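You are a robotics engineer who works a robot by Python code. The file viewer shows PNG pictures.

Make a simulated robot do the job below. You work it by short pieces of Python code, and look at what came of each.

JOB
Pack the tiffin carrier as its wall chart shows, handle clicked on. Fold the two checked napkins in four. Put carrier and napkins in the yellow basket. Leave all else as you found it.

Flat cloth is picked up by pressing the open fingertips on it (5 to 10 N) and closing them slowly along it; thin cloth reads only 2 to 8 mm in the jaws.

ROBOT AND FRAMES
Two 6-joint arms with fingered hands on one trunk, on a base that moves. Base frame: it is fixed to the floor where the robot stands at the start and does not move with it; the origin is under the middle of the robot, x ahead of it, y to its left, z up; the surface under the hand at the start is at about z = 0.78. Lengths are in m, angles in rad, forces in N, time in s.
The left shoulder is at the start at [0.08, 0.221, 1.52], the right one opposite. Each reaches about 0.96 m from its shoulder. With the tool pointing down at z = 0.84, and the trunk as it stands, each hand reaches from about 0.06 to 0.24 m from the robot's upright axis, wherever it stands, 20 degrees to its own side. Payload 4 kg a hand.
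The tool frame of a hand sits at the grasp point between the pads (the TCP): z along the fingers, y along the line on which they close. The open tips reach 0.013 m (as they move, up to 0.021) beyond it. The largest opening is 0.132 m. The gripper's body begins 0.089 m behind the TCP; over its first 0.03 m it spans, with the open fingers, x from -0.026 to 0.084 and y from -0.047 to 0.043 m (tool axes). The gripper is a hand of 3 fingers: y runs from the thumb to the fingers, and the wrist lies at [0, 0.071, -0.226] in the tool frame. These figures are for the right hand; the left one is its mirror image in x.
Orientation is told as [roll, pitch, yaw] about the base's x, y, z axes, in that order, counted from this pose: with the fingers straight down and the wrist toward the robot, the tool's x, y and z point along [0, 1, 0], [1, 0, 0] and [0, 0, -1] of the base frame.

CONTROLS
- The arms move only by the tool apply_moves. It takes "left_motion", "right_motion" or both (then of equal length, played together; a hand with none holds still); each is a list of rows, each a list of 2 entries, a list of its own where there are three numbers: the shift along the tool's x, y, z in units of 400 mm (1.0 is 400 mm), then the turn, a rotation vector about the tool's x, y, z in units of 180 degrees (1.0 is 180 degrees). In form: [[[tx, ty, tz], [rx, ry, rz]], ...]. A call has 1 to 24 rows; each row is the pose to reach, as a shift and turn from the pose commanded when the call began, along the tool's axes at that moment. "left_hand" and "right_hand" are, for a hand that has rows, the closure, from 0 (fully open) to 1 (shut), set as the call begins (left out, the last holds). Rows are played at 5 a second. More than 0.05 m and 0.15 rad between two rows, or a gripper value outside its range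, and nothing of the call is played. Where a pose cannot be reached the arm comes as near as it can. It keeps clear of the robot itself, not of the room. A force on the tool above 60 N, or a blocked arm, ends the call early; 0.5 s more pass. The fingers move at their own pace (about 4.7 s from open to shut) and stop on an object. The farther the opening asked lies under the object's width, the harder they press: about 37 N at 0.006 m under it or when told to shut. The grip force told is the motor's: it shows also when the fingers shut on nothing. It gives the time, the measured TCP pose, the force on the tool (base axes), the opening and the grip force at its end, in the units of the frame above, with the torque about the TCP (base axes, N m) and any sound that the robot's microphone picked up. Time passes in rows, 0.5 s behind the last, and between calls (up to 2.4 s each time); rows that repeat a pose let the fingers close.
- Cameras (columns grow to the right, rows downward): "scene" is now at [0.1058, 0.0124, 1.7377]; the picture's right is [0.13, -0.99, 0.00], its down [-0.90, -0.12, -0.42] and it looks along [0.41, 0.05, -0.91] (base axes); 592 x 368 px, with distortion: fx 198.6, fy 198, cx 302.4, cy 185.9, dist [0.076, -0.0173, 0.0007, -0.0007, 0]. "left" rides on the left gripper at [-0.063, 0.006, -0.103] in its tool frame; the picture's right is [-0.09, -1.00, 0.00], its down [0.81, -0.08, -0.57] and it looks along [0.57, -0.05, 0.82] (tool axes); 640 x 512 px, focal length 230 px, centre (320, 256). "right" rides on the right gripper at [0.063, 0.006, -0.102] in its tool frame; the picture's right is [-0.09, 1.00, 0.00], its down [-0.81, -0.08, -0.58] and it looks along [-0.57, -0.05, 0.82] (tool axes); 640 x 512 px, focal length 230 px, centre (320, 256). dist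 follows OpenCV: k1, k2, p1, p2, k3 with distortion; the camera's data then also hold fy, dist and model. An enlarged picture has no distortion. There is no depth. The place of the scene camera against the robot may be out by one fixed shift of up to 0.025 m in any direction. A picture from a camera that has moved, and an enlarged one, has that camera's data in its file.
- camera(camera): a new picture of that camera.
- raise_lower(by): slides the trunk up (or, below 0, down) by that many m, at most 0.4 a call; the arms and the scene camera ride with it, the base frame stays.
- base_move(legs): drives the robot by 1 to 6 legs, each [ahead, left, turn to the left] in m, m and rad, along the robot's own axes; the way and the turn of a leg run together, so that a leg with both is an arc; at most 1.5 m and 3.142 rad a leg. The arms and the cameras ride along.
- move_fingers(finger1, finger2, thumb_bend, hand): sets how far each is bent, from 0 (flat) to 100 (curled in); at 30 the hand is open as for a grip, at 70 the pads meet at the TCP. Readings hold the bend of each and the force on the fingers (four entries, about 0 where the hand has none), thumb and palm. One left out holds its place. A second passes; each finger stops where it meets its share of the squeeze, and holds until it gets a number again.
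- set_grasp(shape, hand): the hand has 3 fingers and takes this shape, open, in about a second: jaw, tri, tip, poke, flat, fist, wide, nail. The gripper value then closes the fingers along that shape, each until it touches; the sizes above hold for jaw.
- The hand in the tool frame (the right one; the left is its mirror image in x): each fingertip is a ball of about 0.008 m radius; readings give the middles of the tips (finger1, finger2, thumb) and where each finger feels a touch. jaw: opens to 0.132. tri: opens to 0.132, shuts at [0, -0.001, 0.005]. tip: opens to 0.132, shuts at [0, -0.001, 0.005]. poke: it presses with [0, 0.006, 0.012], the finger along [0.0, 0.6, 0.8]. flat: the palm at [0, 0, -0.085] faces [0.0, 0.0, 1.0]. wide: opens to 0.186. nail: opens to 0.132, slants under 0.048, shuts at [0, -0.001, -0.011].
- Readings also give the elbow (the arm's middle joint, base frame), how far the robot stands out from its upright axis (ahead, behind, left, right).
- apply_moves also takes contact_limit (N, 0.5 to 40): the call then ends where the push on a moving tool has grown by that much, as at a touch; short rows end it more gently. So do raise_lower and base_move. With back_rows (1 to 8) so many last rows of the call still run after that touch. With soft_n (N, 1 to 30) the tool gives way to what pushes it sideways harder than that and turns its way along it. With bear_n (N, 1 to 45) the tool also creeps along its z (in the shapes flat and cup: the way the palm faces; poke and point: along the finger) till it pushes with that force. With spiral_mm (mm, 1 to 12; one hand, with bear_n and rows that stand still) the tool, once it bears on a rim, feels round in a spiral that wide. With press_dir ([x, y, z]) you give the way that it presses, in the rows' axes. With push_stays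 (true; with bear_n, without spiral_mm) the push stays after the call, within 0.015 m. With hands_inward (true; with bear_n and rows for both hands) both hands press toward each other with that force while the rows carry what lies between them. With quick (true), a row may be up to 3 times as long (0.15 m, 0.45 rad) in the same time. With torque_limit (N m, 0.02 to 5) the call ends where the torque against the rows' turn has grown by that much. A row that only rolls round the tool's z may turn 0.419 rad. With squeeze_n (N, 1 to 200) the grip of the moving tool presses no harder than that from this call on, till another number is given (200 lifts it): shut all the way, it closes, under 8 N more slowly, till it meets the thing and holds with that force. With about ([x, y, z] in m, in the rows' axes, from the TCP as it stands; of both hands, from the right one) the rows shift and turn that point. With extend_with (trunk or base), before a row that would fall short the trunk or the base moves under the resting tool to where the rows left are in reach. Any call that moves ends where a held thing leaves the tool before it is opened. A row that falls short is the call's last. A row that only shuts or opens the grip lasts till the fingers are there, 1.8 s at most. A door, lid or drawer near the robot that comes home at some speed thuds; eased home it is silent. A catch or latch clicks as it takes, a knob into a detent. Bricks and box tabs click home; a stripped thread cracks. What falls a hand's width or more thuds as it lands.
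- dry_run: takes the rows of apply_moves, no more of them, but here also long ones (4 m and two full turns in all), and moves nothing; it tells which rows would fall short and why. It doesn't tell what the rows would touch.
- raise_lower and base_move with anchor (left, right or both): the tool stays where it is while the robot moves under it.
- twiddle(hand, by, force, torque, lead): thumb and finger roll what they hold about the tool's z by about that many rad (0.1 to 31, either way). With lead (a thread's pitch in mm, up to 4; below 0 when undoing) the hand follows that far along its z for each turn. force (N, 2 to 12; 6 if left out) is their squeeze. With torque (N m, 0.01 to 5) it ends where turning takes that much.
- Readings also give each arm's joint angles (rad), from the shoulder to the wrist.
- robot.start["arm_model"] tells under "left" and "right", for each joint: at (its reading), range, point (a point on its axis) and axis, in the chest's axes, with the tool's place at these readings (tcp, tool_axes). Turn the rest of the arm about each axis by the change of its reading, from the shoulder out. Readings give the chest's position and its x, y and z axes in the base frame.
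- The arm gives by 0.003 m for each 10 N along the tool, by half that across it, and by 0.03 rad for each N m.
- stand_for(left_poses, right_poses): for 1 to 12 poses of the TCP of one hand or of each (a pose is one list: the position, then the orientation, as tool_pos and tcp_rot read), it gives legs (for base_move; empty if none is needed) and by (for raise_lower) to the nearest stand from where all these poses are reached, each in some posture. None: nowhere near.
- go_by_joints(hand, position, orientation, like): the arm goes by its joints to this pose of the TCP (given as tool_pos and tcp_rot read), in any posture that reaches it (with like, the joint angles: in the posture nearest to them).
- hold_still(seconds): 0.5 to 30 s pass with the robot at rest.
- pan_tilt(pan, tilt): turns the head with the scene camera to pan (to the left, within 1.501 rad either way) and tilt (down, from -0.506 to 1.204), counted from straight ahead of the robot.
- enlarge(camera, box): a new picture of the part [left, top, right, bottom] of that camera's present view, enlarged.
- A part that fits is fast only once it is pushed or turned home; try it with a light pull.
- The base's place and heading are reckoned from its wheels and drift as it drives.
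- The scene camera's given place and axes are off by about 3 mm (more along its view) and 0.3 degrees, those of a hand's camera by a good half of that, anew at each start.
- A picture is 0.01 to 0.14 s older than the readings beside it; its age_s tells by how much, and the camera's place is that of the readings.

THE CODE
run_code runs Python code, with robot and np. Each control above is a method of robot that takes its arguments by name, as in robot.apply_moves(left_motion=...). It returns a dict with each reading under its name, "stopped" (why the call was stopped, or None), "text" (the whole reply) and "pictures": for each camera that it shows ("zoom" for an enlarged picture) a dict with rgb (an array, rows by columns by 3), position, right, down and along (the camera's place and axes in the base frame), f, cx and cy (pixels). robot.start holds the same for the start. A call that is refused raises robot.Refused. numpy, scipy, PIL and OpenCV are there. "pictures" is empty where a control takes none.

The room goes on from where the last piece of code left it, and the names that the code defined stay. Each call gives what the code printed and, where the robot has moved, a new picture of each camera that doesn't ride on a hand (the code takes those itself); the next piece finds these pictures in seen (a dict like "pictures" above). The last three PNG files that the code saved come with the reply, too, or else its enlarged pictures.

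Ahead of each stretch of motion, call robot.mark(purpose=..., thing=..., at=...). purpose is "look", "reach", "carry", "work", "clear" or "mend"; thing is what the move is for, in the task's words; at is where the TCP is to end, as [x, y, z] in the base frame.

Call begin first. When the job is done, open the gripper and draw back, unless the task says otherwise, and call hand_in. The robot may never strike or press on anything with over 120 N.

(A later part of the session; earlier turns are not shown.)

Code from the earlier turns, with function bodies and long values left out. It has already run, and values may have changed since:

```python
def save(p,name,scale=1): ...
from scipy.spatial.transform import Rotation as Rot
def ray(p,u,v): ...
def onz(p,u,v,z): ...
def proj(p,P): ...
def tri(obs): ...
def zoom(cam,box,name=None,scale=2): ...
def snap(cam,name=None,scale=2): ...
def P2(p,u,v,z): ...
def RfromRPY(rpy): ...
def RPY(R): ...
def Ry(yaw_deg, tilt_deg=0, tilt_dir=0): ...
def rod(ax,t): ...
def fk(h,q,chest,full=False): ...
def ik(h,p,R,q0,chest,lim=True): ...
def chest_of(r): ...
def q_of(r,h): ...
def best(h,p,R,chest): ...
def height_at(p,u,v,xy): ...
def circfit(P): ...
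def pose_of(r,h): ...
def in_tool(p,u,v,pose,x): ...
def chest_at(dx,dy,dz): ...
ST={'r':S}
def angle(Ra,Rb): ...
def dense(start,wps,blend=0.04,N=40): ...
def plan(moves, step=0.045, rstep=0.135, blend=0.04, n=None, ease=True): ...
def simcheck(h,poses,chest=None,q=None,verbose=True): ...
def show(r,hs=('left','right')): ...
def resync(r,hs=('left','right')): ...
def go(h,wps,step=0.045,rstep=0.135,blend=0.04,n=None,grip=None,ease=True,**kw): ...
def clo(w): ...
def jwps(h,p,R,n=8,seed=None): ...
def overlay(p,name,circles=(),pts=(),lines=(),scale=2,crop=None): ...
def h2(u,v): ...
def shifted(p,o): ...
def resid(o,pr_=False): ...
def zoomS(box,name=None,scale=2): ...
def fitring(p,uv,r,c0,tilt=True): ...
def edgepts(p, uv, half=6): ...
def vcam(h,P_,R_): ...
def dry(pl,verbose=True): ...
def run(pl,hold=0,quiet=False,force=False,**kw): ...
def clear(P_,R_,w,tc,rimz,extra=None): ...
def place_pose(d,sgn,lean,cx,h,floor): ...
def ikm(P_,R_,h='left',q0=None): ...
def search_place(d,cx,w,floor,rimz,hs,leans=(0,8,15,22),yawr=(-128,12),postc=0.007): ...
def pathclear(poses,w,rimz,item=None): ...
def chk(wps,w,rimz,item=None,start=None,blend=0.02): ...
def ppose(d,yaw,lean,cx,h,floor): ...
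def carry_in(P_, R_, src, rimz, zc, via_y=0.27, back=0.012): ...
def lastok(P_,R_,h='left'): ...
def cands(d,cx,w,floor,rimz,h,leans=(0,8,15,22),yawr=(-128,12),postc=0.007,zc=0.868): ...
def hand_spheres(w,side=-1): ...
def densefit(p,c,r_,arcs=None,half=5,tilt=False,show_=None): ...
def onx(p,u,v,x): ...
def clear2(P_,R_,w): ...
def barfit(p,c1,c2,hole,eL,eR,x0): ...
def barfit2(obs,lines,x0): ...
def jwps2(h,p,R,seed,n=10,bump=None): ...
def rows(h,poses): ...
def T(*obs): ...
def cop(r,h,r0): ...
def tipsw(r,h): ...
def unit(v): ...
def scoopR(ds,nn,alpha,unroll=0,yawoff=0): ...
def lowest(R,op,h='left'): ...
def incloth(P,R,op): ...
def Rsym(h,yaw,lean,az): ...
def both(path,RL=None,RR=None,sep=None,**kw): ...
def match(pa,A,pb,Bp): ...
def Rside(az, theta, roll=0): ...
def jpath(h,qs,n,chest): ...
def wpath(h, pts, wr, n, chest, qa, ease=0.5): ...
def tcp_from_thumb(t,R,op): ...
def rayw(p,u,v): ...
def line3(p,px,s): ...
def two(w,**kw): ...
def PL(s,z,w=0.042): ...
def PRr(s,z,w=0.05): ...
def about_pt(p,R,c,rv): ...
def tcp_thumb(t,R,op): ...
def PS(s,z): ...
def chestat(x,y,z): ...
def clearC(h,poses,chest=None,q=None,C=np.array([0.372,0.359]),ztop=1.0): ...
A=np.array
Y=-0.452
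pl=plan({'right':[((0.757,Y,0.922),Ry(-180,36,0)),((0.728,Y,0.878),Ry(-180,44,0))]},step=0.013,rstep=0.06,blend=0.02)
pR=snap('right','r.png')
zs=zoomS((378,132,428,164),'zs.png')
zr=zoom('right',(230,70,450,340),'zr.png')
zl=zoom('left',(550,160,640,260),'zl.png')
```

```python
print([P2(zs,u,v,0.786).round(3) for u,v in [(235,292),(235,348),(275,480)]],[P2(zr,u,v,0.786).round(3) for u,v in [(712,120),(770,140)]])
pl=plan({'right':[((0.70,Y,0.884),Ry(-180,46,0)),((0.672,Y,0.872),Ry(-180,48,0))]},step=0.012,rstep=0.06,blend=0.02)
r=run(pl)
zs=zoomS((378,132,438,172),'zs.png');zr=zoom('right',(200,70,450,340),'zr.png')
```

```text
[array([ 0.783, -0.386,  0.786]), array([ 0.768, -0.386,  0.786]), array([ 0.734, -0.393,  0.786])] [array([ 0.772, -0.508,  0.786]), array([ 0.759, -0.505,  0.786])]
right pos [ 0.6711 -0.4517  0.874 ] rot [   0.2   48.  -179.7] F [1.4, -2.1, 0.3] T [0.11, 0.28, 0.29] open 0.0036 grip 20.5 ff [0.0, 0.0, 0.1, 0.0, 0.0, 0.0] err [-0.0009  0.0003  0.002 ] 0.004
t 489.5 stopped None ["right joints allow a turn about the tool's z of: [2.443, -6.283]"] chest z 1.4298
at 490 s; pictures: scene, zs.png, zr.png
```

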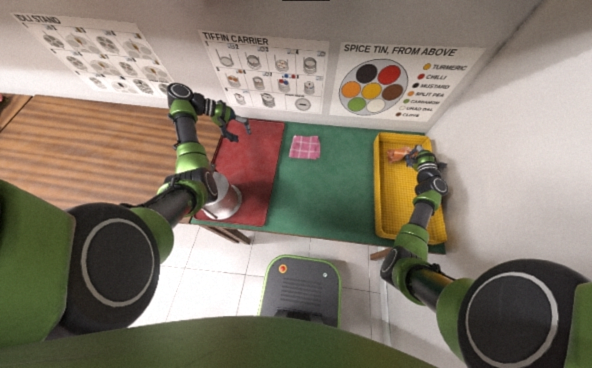

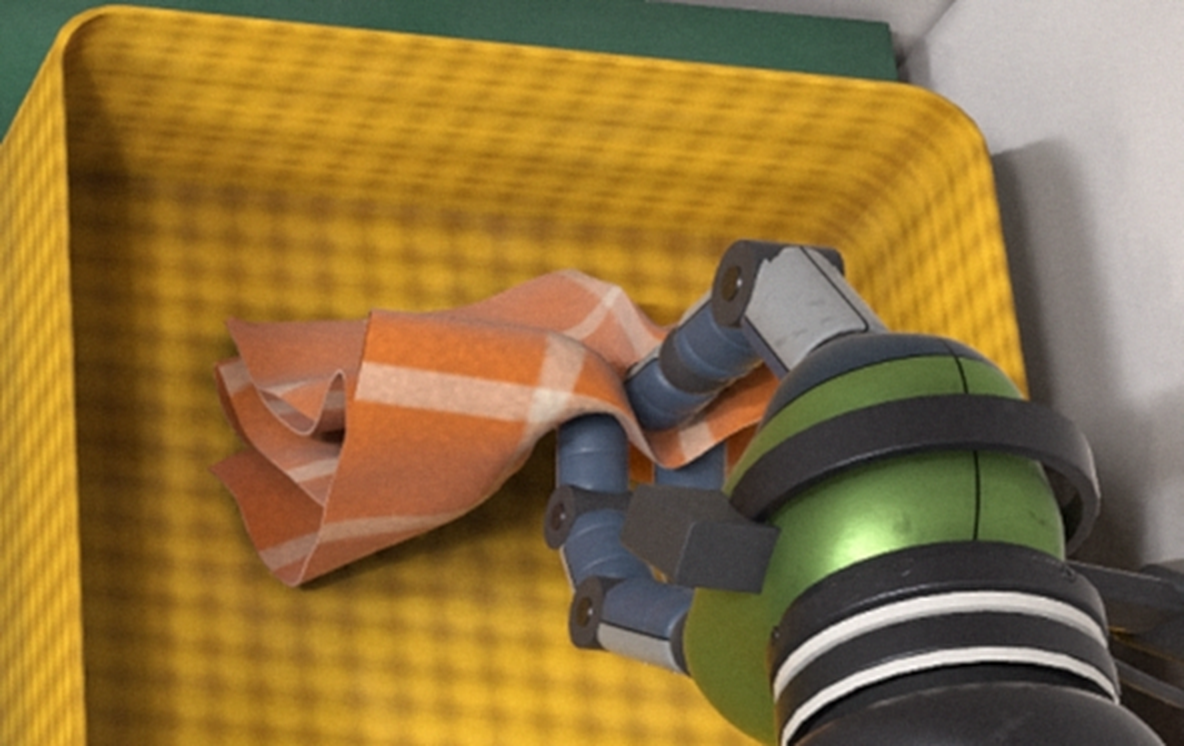

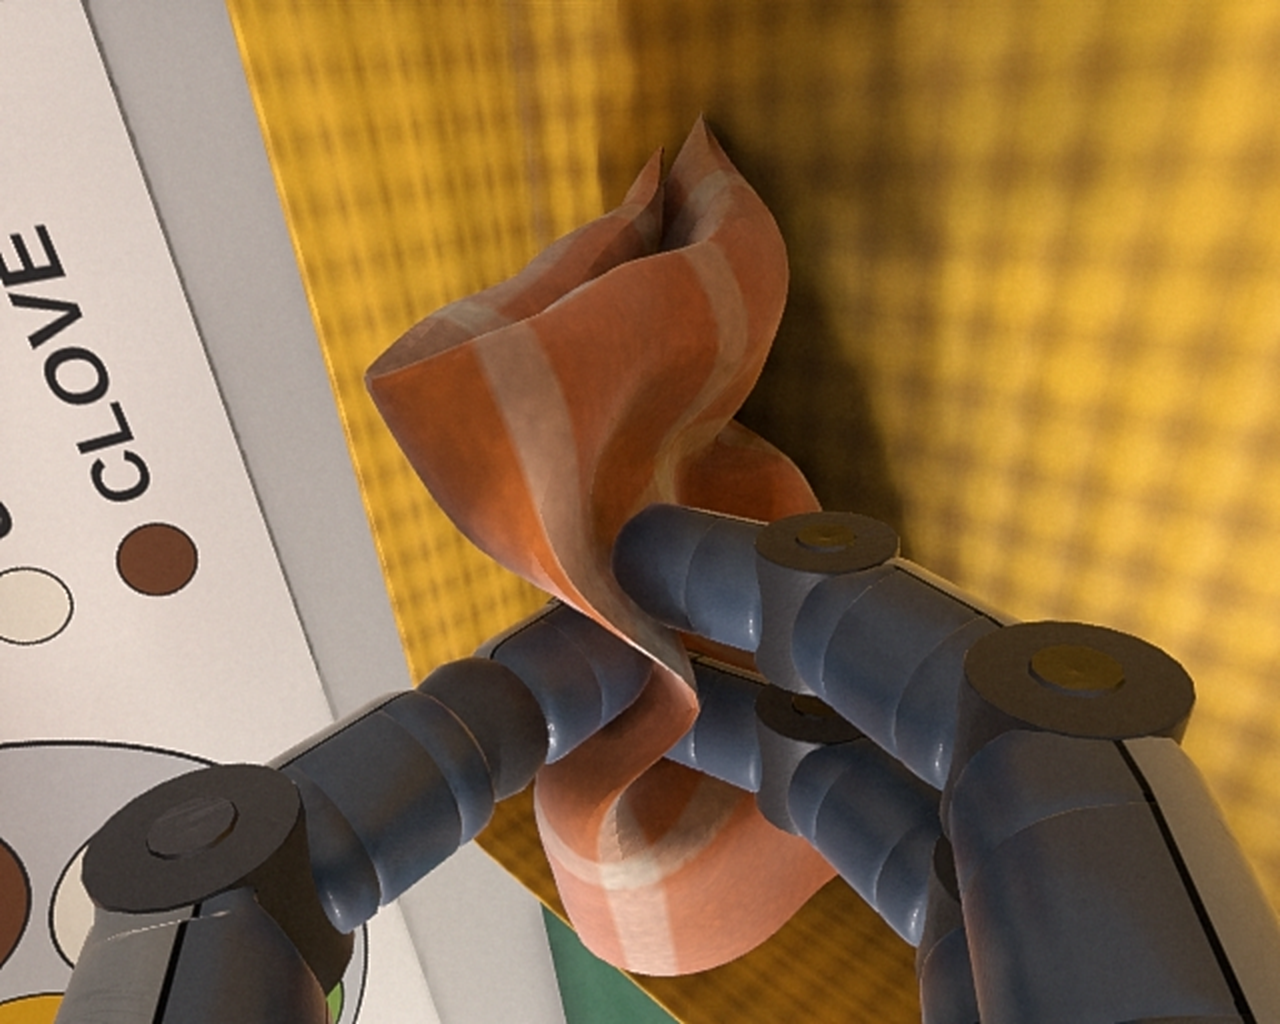

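```python
robot.mark(purpose='mend',thing='orange napkin',at=[0.755,Y,0.94])
pl=plan({'right':[((0.69,Y,0.925),Ry(-180,40,0)),((0.752,Y,0.938),Ry(-180,30,0))]},step=0.02,rstep=0.08,blend=0.03)
r=run(pl)
zs=zoomS((378,120,448,166),'zs.png');zr=zoom('right',(200,70,450,340),'zr.png');zl=zoom('left',(540,160,640,270),'zl.png')
```

```text
right pos [ 0.7508 -0.4514  0.9408] rot [   0.3   29.9 -179.7] F [0.2, -1.5, -0.2] T [0.11, 0.09, 0.17] open 0.0036 grip 20.8 ff [0.0, 0.0, 0.0, 0.0, 0.0, 0.0] err [-0.0012  0.0006  0.0028] 0.006
t 491.5 stopped None ["right joints allow a turn about the tool's z of: [0.175, -5.76]"] chest z 1.4298
at 492 s; pictures: scene, zs.png, zr.png, zl.png
```

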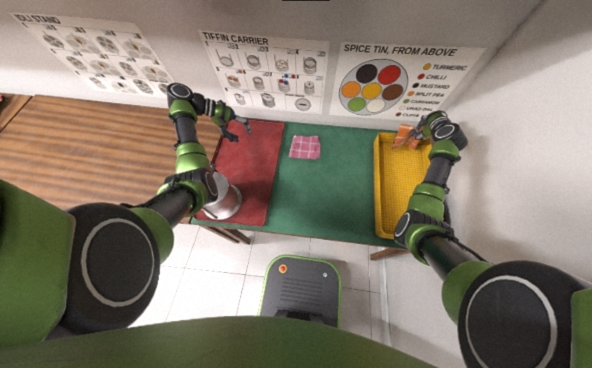

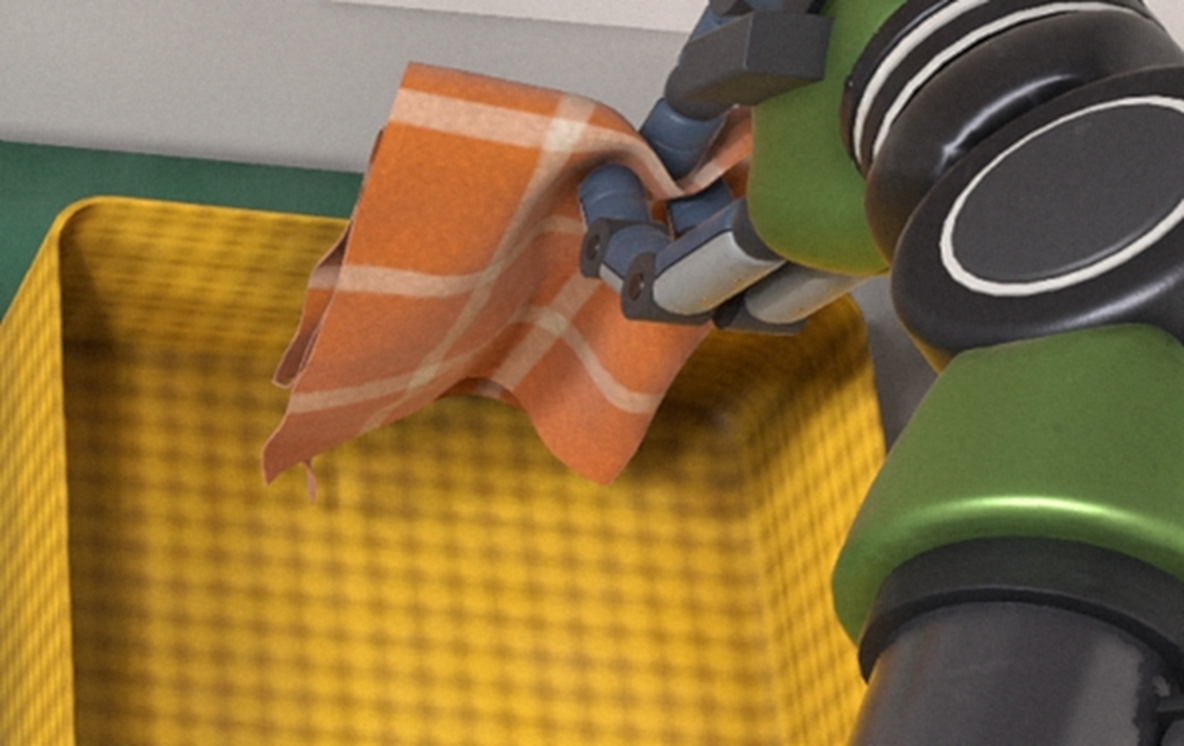

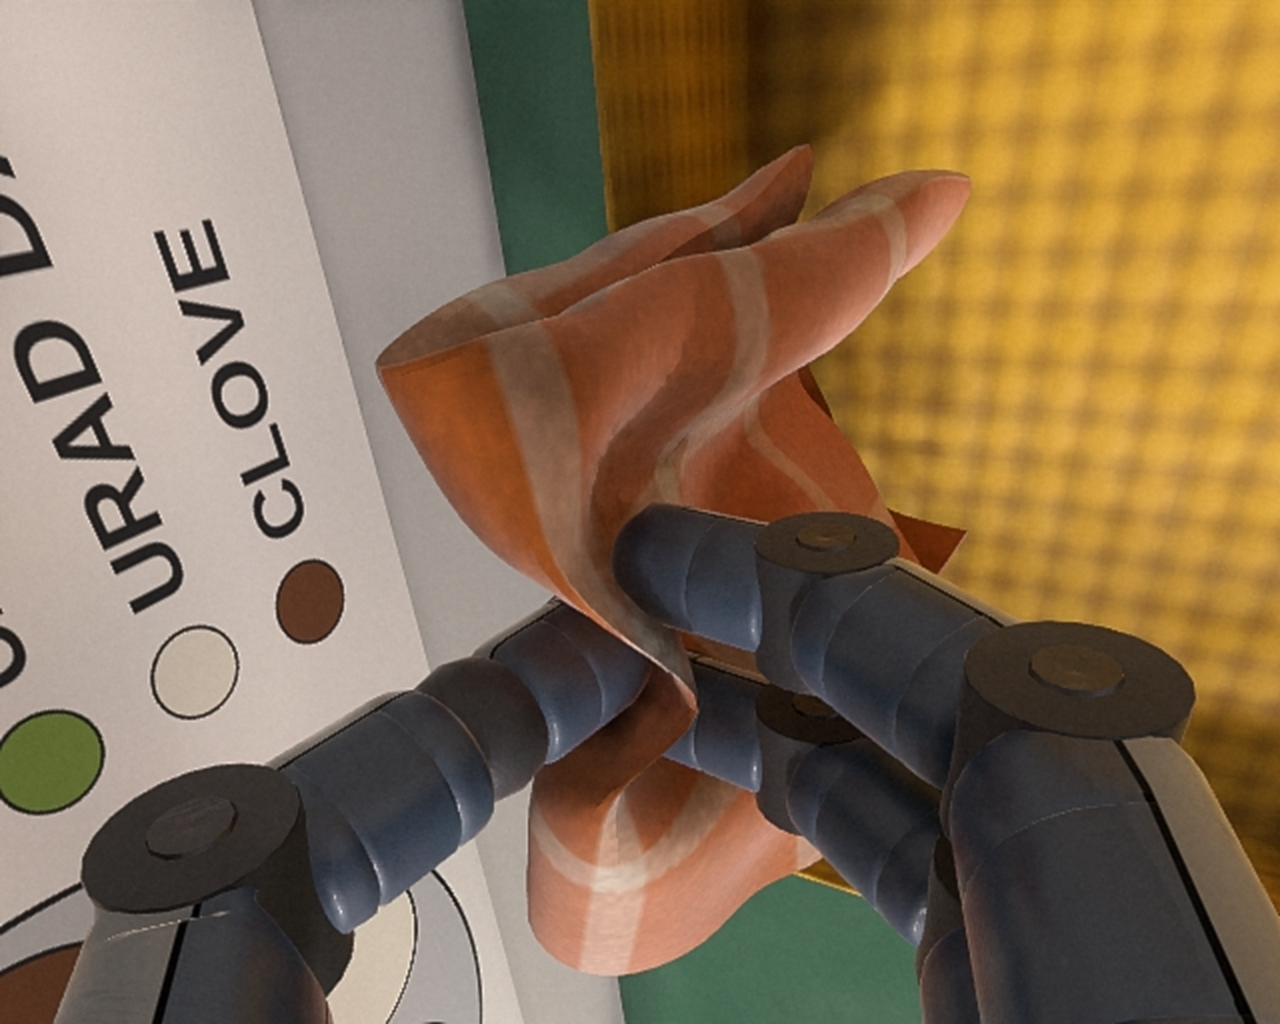

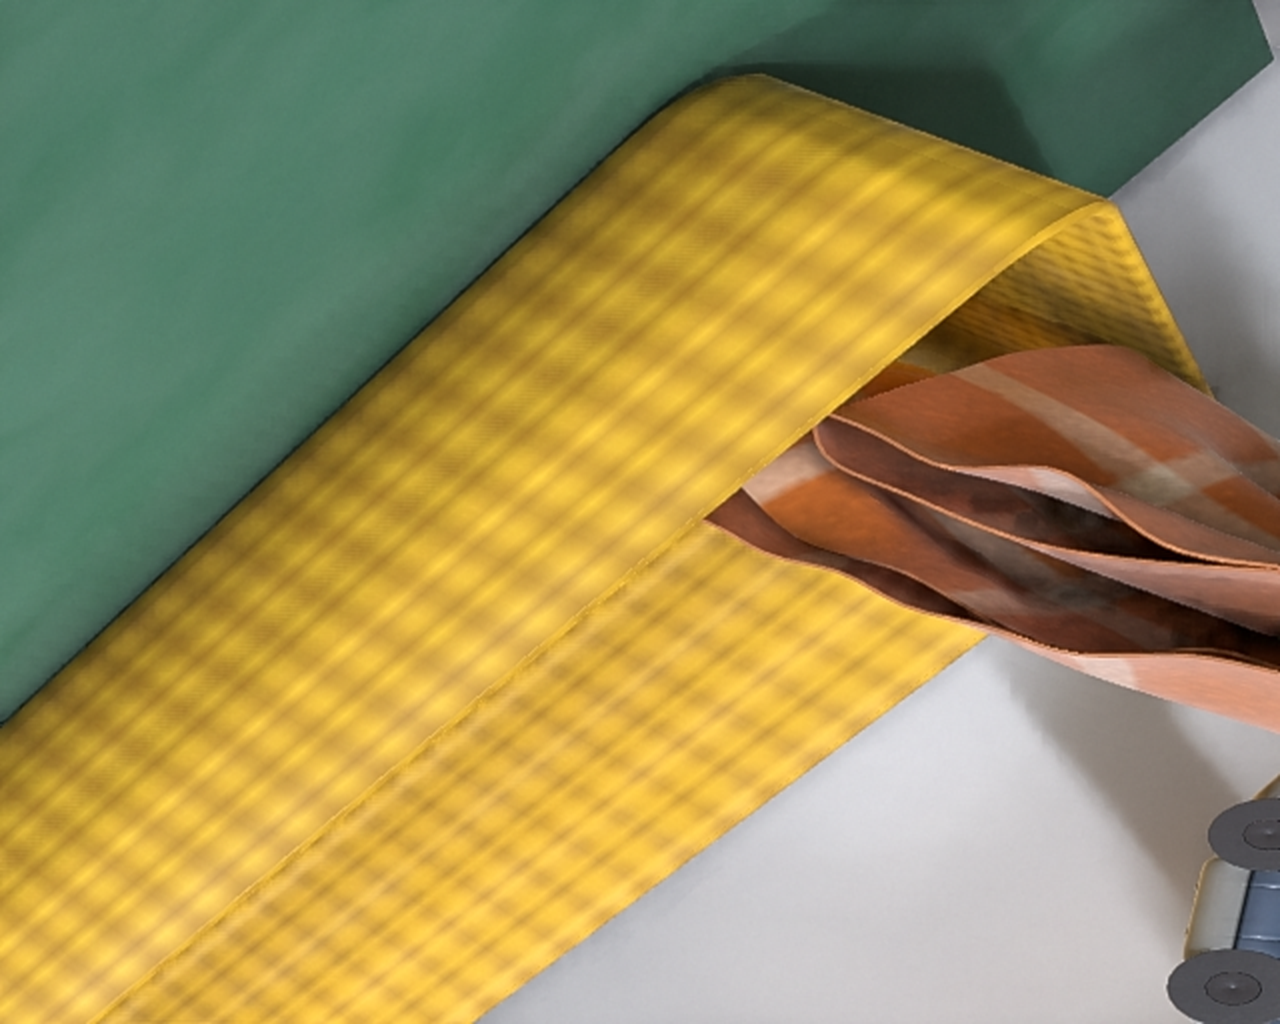

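```python
Y=-0.444
w=[((0.765,Y,0.925),Ry(-180,55,0)),((0.752,Y,0.905),Ry(-180,60,0)),((0.715,Y,0.892),Ry(-180,62,0)),((0.685,Y,0.872),Ry(-180,62,0))]
pl=plan({'right':w},step=0.012,rstep=0.09,blend=0.015)
q,e,m=simcheck('right',pl['right']);qq,e,m=simcheck('right',[(A((0.655,Y,0.836)),Ry(-180,60,0))],q=q)
print(fk('right',qq,chest_of(ST['r']),True)[2].round(3))
robot.mark(purpose='carry',thing='orange napkin',at=[0.655,Y,0.836])
r=run(pl)
zs=zoomS((378,128,438,168),'zs.png');zr=zoom('right',(200,70,450,340),'zr.png')
```

```text
right rows 14 err 0.0002 margin 0.42 jump 0.39 q [ 0.45  0.2   1.02  2.44 -0.71  0.67] worst [ 0.71 -0.44  0.89] [ 0.42  0.25  1.    2.44 -0.67  0.67]
right rows 1 err 0.0000 margin 0.43 jump 0.05 q [ 0.48  0.17  0.97  2.43 -0.77  0.64] worst [ 0.66 -0.44  0.84] [ 0.48  0.17  0.97  2.43 -0.77  0.64]
[[ 0.074 -0.264  1.533]
 [ 0.074 -0.264  1.43 ]
 [ 0.163 -0.309  1.066]
 [ 0.237 -0.347  0.986]
 [ 0.424 -0.444  0.888]
 [ 0.493 -0.444  0.9  ]]
right pos [ 0.6847 -0.4436  0.8746] rot [   0.5   62.  -179.5] F [1.5, -2.5, 0.9] T [0.06, 0.35, 0.42] open 0.0036 grip 20.2 ff [0.0, 0.1, 0.0, 0.1, 0.0, 0.0] err [-0.0003  0.0004  0.0026] 0.004
t 495.5 stopped None ["right joints allow a turn about the tool's z of: [0.349, -5.061]"] chest z 1.4298
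at 496 s; pictures: scene, zs.png, zr.png
```

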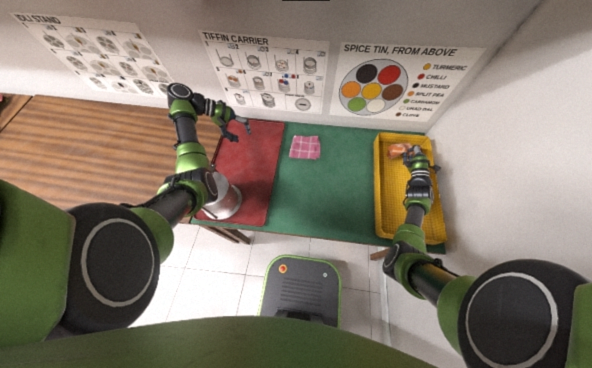

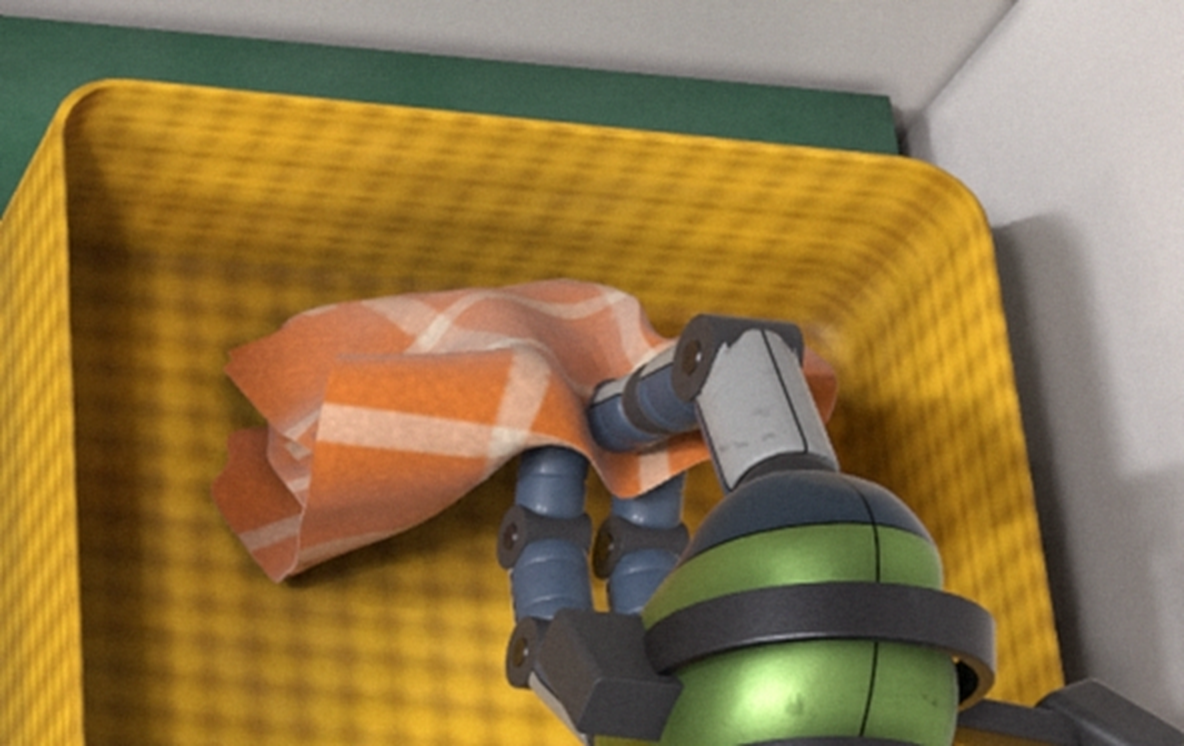

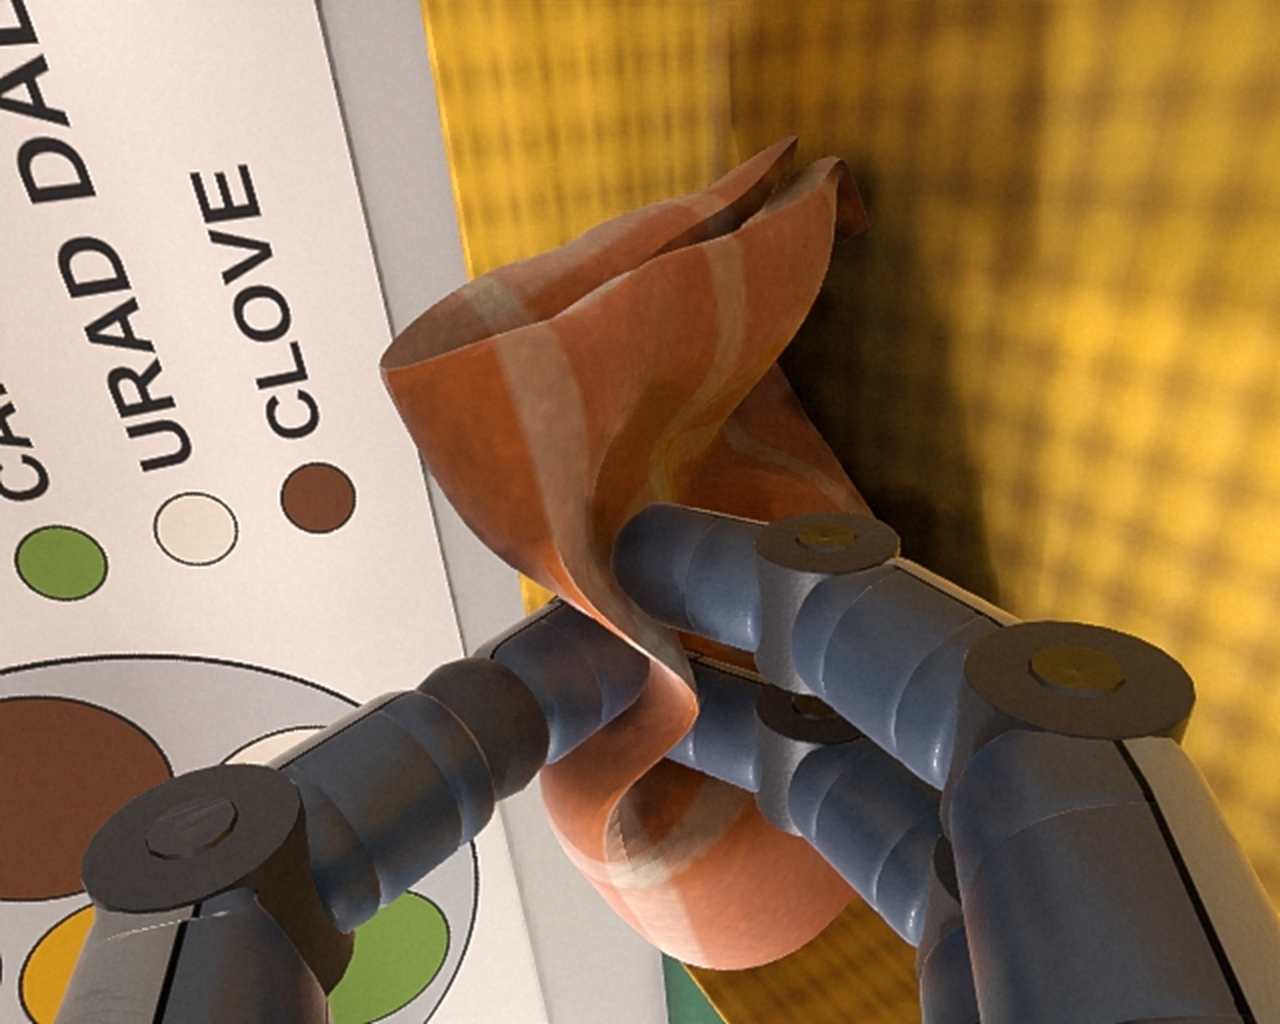

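```python
pl=plan({'right':[((0.665,Y,0.853),Ry(-180,61,0)),((0.648,Y,0.833),Ry(-180,58,0))]},step=0.011,rstep=0.09,blend=0.015)
r=run(pl,contact_limit=4)
zs=zoomS((378,132,438,178),'zs.png');zr=zoom('right',(200,60,460,340),'zr.png')
```

```text
right pos [ 0.6475 -0.4438  0.8352] rot [   0.6   58.2 -179.4] F [1.1, -2.6, 0.7] T [0.05, 0.3, 0.45] open 0.0036 grip 20.1 ff [0.0, 0.1, 0.0, 0.0, 0.0, 0.1] err [-0.0005  0.0002  0.0022] 0.007
t 498.2 stopped None ["right joints allow a turn about the tool's z of: [0.349, -5.061]"] chest z 1.4298
at 498 s; pictures: scene, zs.png, zr.png
```

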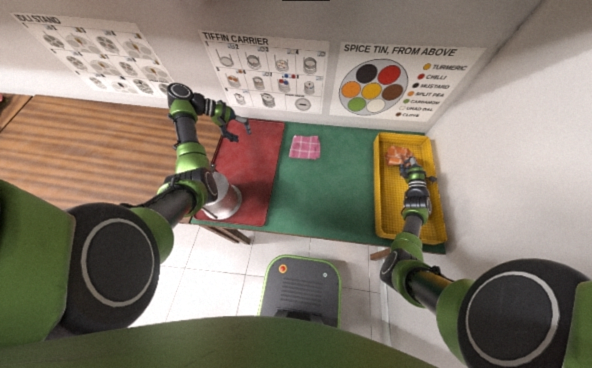

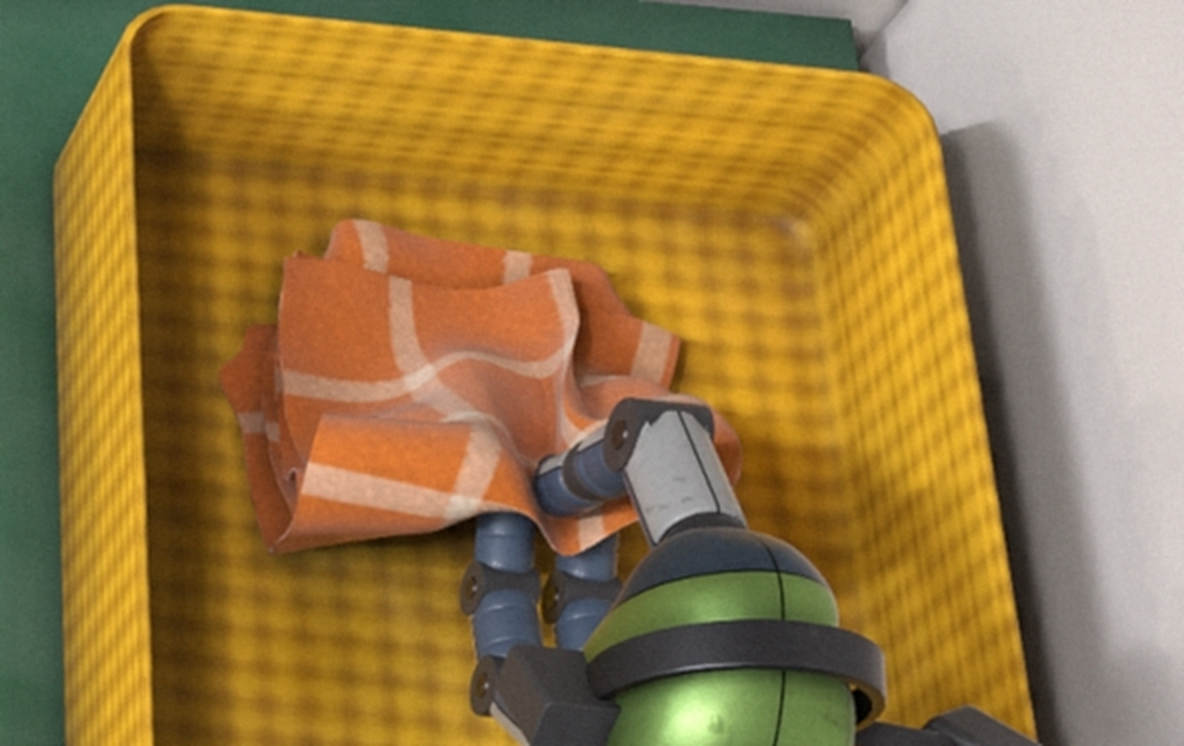

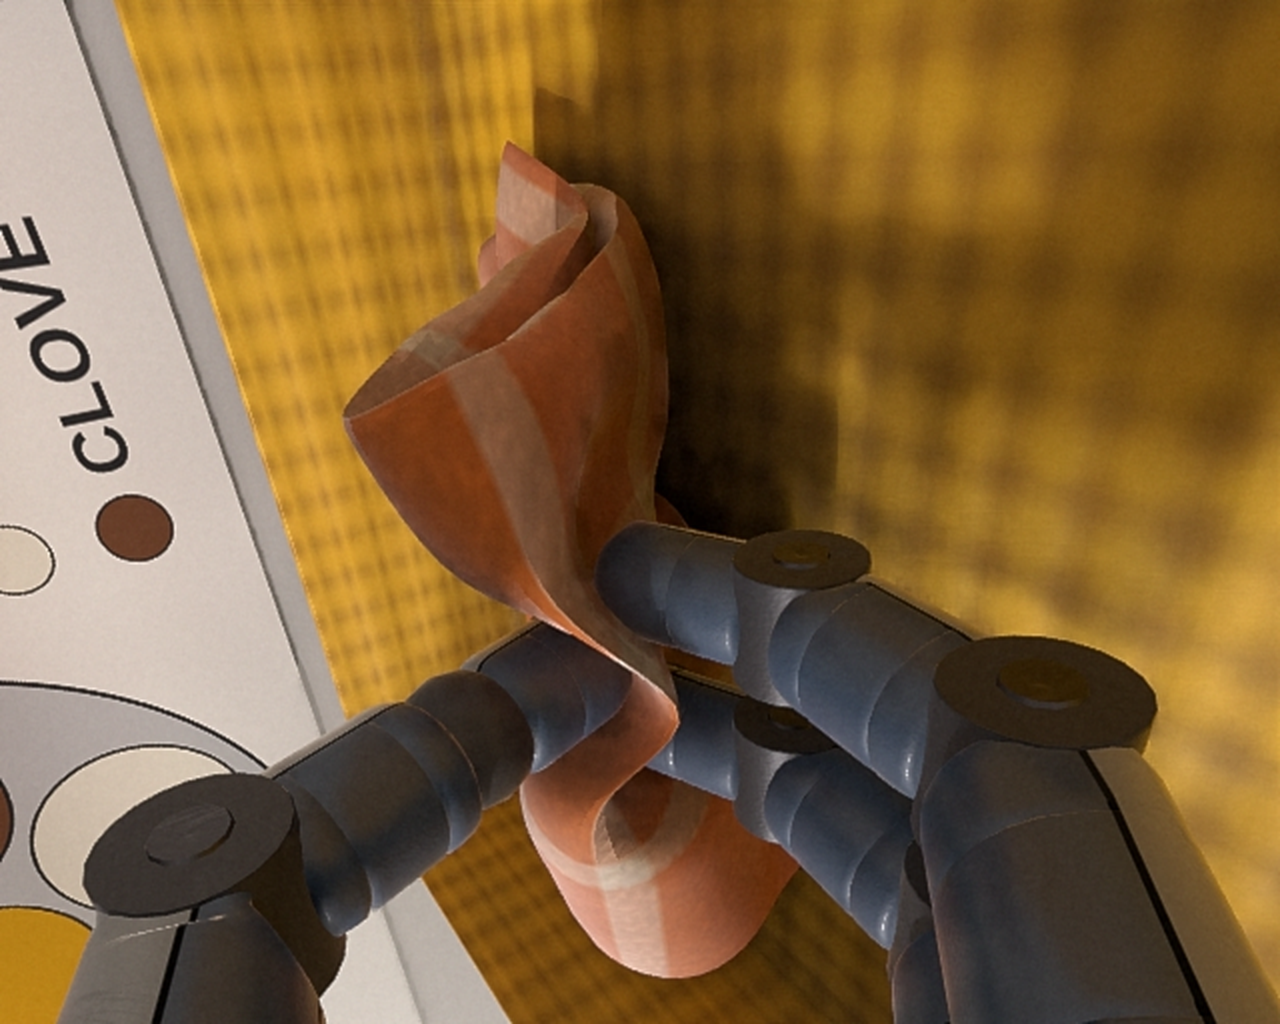

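```python
Rz=lambda d: Rot.from_euler('z',d,degrees=True).as_matrix()
R2=Ry(-180,52,0)@Rz(-52)
p2=A((0.640,-0.440,0.828))
pl=plan({'right':[(p2,R2)]},step=0.011,rstep=0.11)
q,e,m=simcheck('right',pl['right']);print(fk('right',q,chest_of(ST['r']),True)[2].round(3),{k:float(v) for k,v in lowest(R2,0.03,'right').items()})
r=run(pl)
zs=zoomS((378,132,438,178),'zs.png');zr=zoom('right',(170,60,460,340),'zr.png')
```

```text
right rows 10 err 0.0001 margin 0.55 jump 0.11 q [ 0.57  0.21  1.06  1.54 -1.08  0.63] worst [ 0.65 -0.44  0.83] [ 0.49  0.15  1.01  2.31 -0.75  0.7 ]
[[ 0.073 -0.264  1.533]
 [ 0.073 -0.264  1.43 ]
 [ 0.17  -0.325  1.071]
 [ 0.249 -0.376  1.002]
 [ 0.435 -0.496  0.933]
 [ 0.495 -0.46   0.921]] {'tip': -0.0314, 'dip': -0.0348, 'pip': -0.0287, 'thumb': -0.0006, 'tdip': 0.0143, 'tpip': 0.0365, 'cam': 0.0924}
right pos [ 0.6398 -0.4398  0.8296] rot [  45.6   28.9 -115.3] F [1.0, -2.3, 0.3] T [0.1, 0.27, 0.39] open 0.0034 grip 20.1 ff [0.0, 0.0, 0.0, 0.1, 0.0, 0.0] err [-0.0002  0.0002  0.0016] 0.007
t 500.8 stopped None ["right joints allow a turn about the tool's z of: [1.396, -4.363]"] chest z 1.4298
at 501 s; pictures: scene, zs.png, zr.png
```

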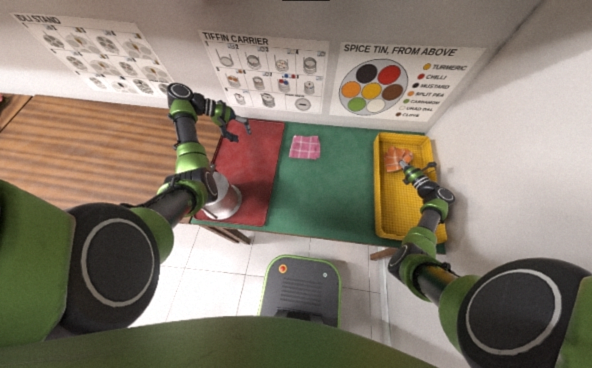

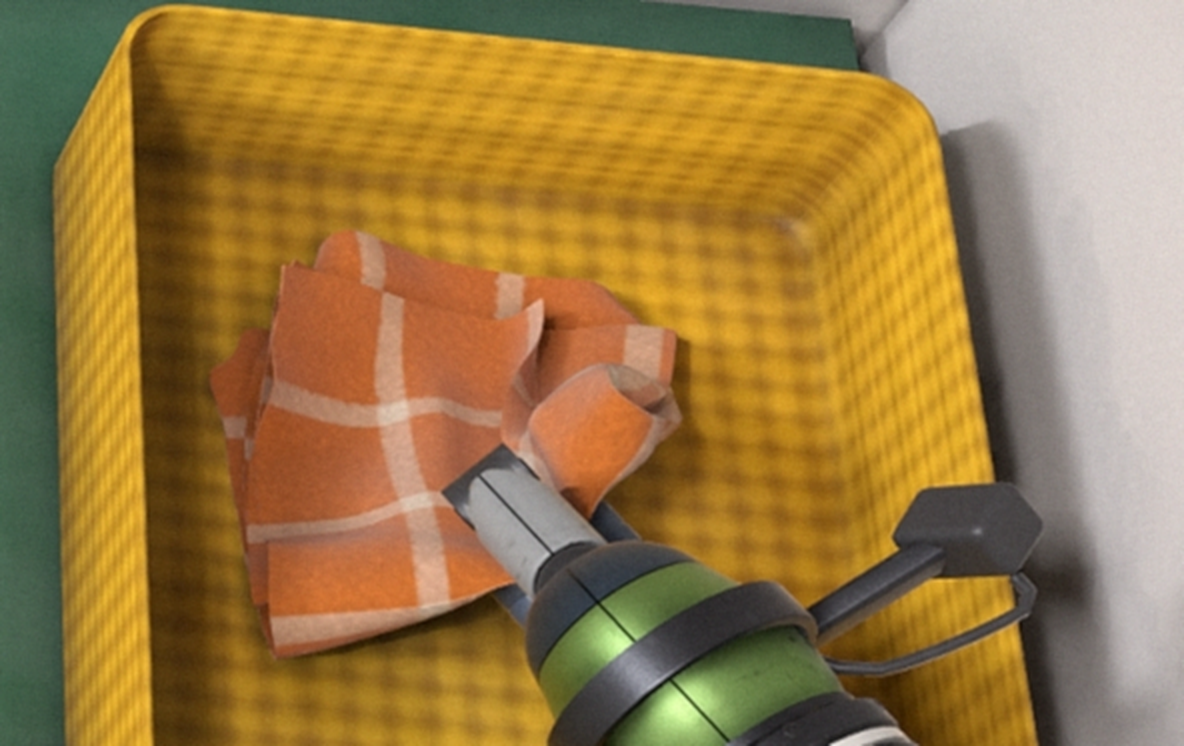

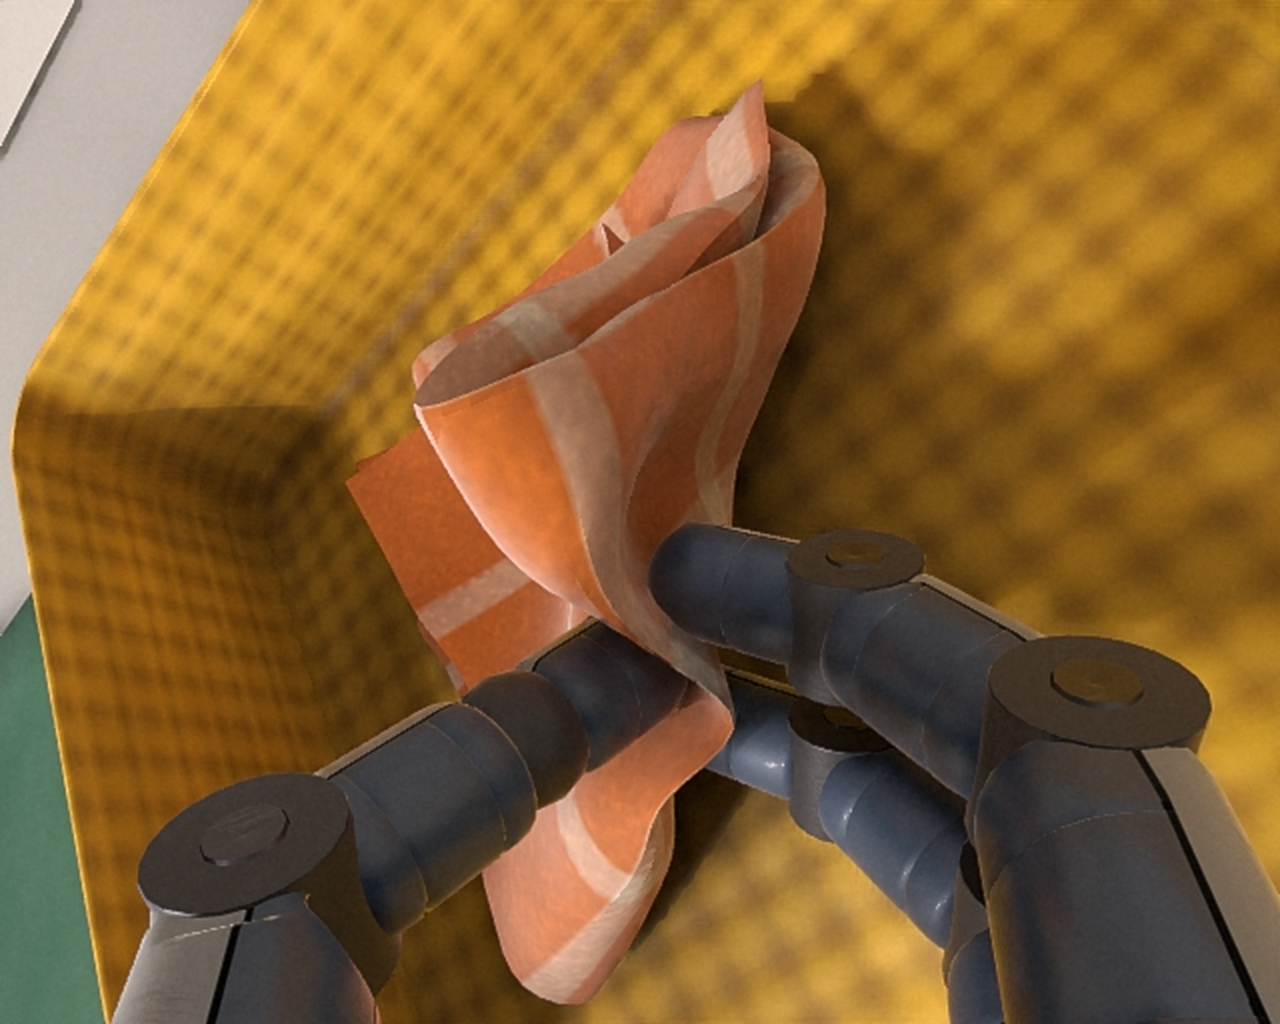

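```python
R3=Ry(-180,56,0)@Rz(-12)
p3=A((0.634,-0.446,0.824))
pl=plan({'right':[(p3,R3)]},step=0.011,rstep=0.11)
q,e,m=simcheck('right',pl['right']);print(fk('right',q,chest_of(ST['r']),True)[2].round(3),{k:float(v) for k,v in lowest(R3,0.006,'right').items()})
r=run(pl,contact_limit=4)
zs=zoomS((378,132,438,178),'zs.png');zr=zoom('right',(170,60,460,340),'zr.png')
```

```text
right rows 8 err 0.0002 margin 0.72 jump 0.09 q [ 0.53  0.14  1.02  2.14 -0.82  0.71] worst [ 0.63 -0.45  0.82] [ 0.53  0.14  1.02  2.14 -0.82  0.71]
[[ 0.074 -0.264  1.533]
 [ 0.074 -0.264  1.43 ]
 [ 0.151 -0.309  1.063]
 [ 0.224 -0.352  0.985]
 [ 0.408 -0.461  0.893]
 [ 0.477 -0.451  0.899]] {'tip': -0.0237, 'dip': -0.0323, 'pip': -0.0325, 'thumb': -0.0024, 'tdip': 0.0184, 'tpip': 0.0454, 'cam': 0.0399}
right pos [ 0.6335 -0.4458  0.8263] rot [  17.9   54.2 -158.6] F [1.4, -2.1, 0.0] T [0.04, 0.19, 0.36] open 0.0034 grip 20.5 ff [0.1, 0.0, 0.0, 0.0, 0.0, 0.0] err [-0.0005  0.0002  0.0023] 0.008
t 503.0 stopped None ["right joints allow a turn about the tool's z of: [0.698, -4.887]"] chest z 1.4298
at 503 s; pictures: scene, zs.png, zr.png
```

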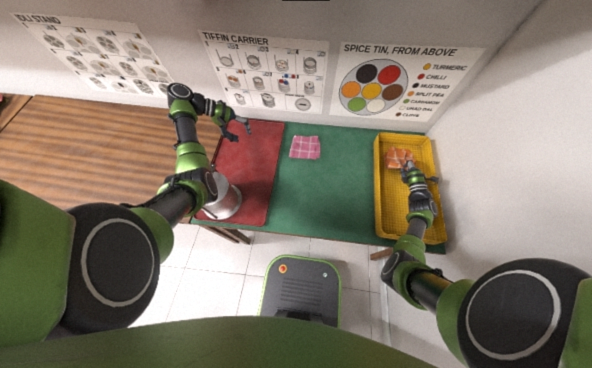

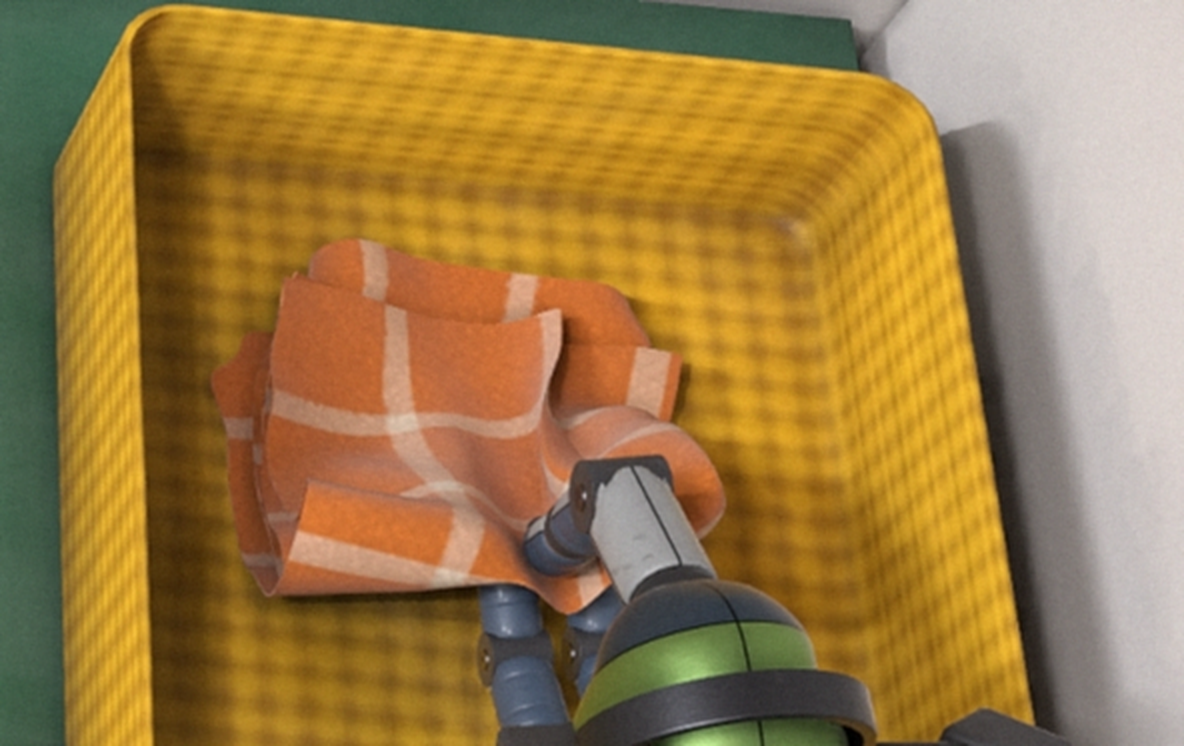

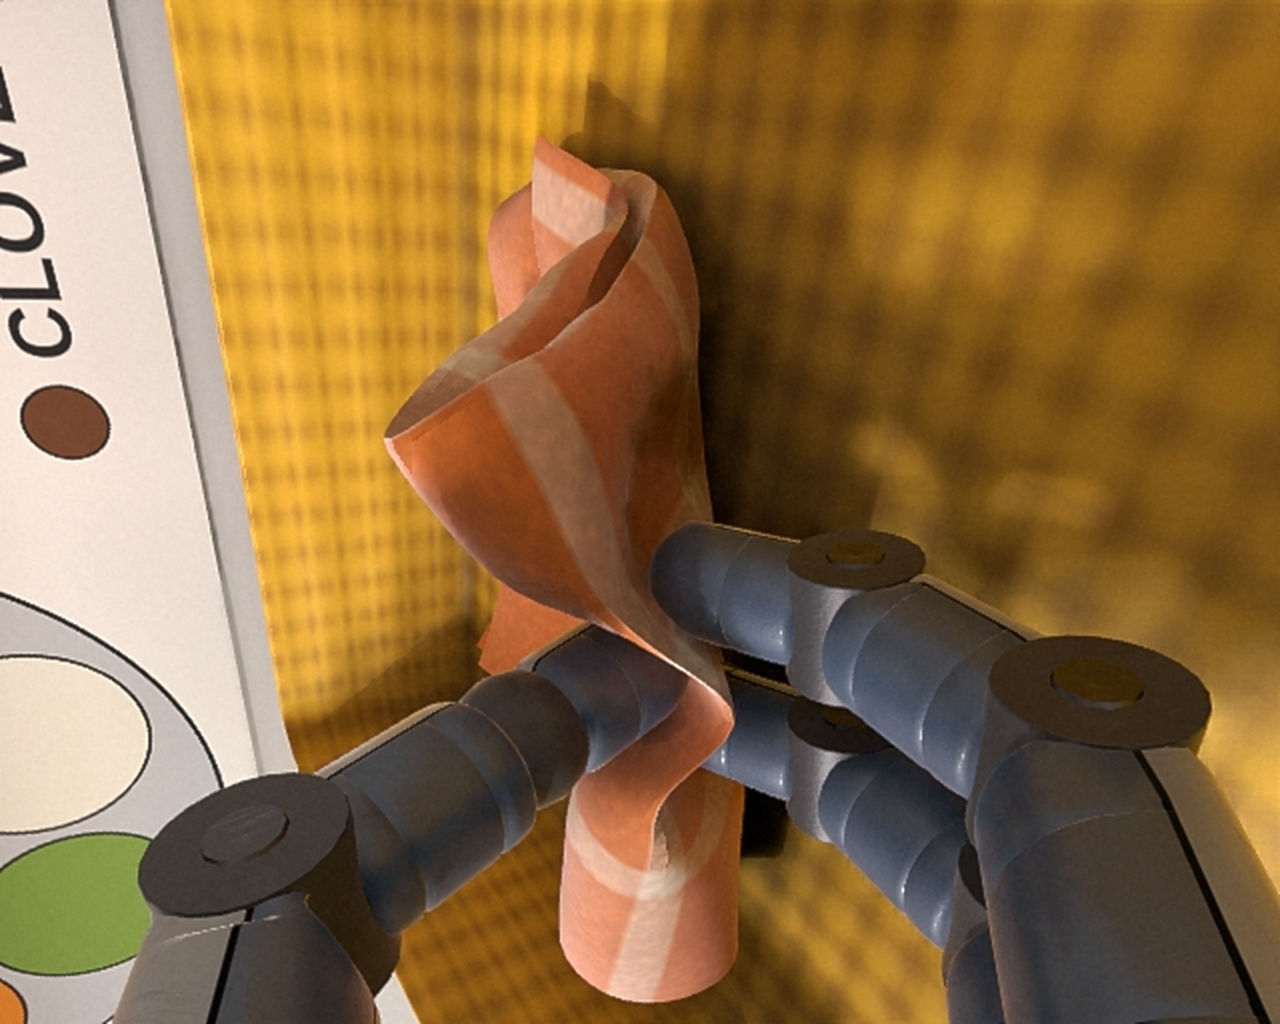

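```python
R4=Ry(-180,54,0)@Rz(-28)
p4=A((0.634,-0.447,0.827))
robot.mark(purpose='clear',thing='orange napkin',at=[0.58,-0.447,0.85])
r=run(plan({'right':[(p4,R4)]},rstep=0.13,ease=False),quiet=True)
r=run({'right':[(p4+[0,0,0.001],R4)]*3},right_hand=clo(0.022))
zs=zoomS((378,132,438,178),'zs.png');zr=zoom('right',(170,60,460,340),'zr.png')
```

```text
right pos [ 0.6333 -0.4469  0.8301] rot [  33.1   45.4 -137.5] F [1.1, -2.6, 0.3] T [0.1, 0.24, 0.42] open 0.0216 grip 0.0 ff [0.1, 0.0, 0.0, 0.1, 0.0, 0.0] err [-0.0007  0.0001  0.0021] 0.006
t 504.9 stopped None ["right joints allow a turn about the tool's z of: [0.873, -4.712]"] chest z 1.4298
at 505 s; pictures: scene, zs.png, zr.png
```

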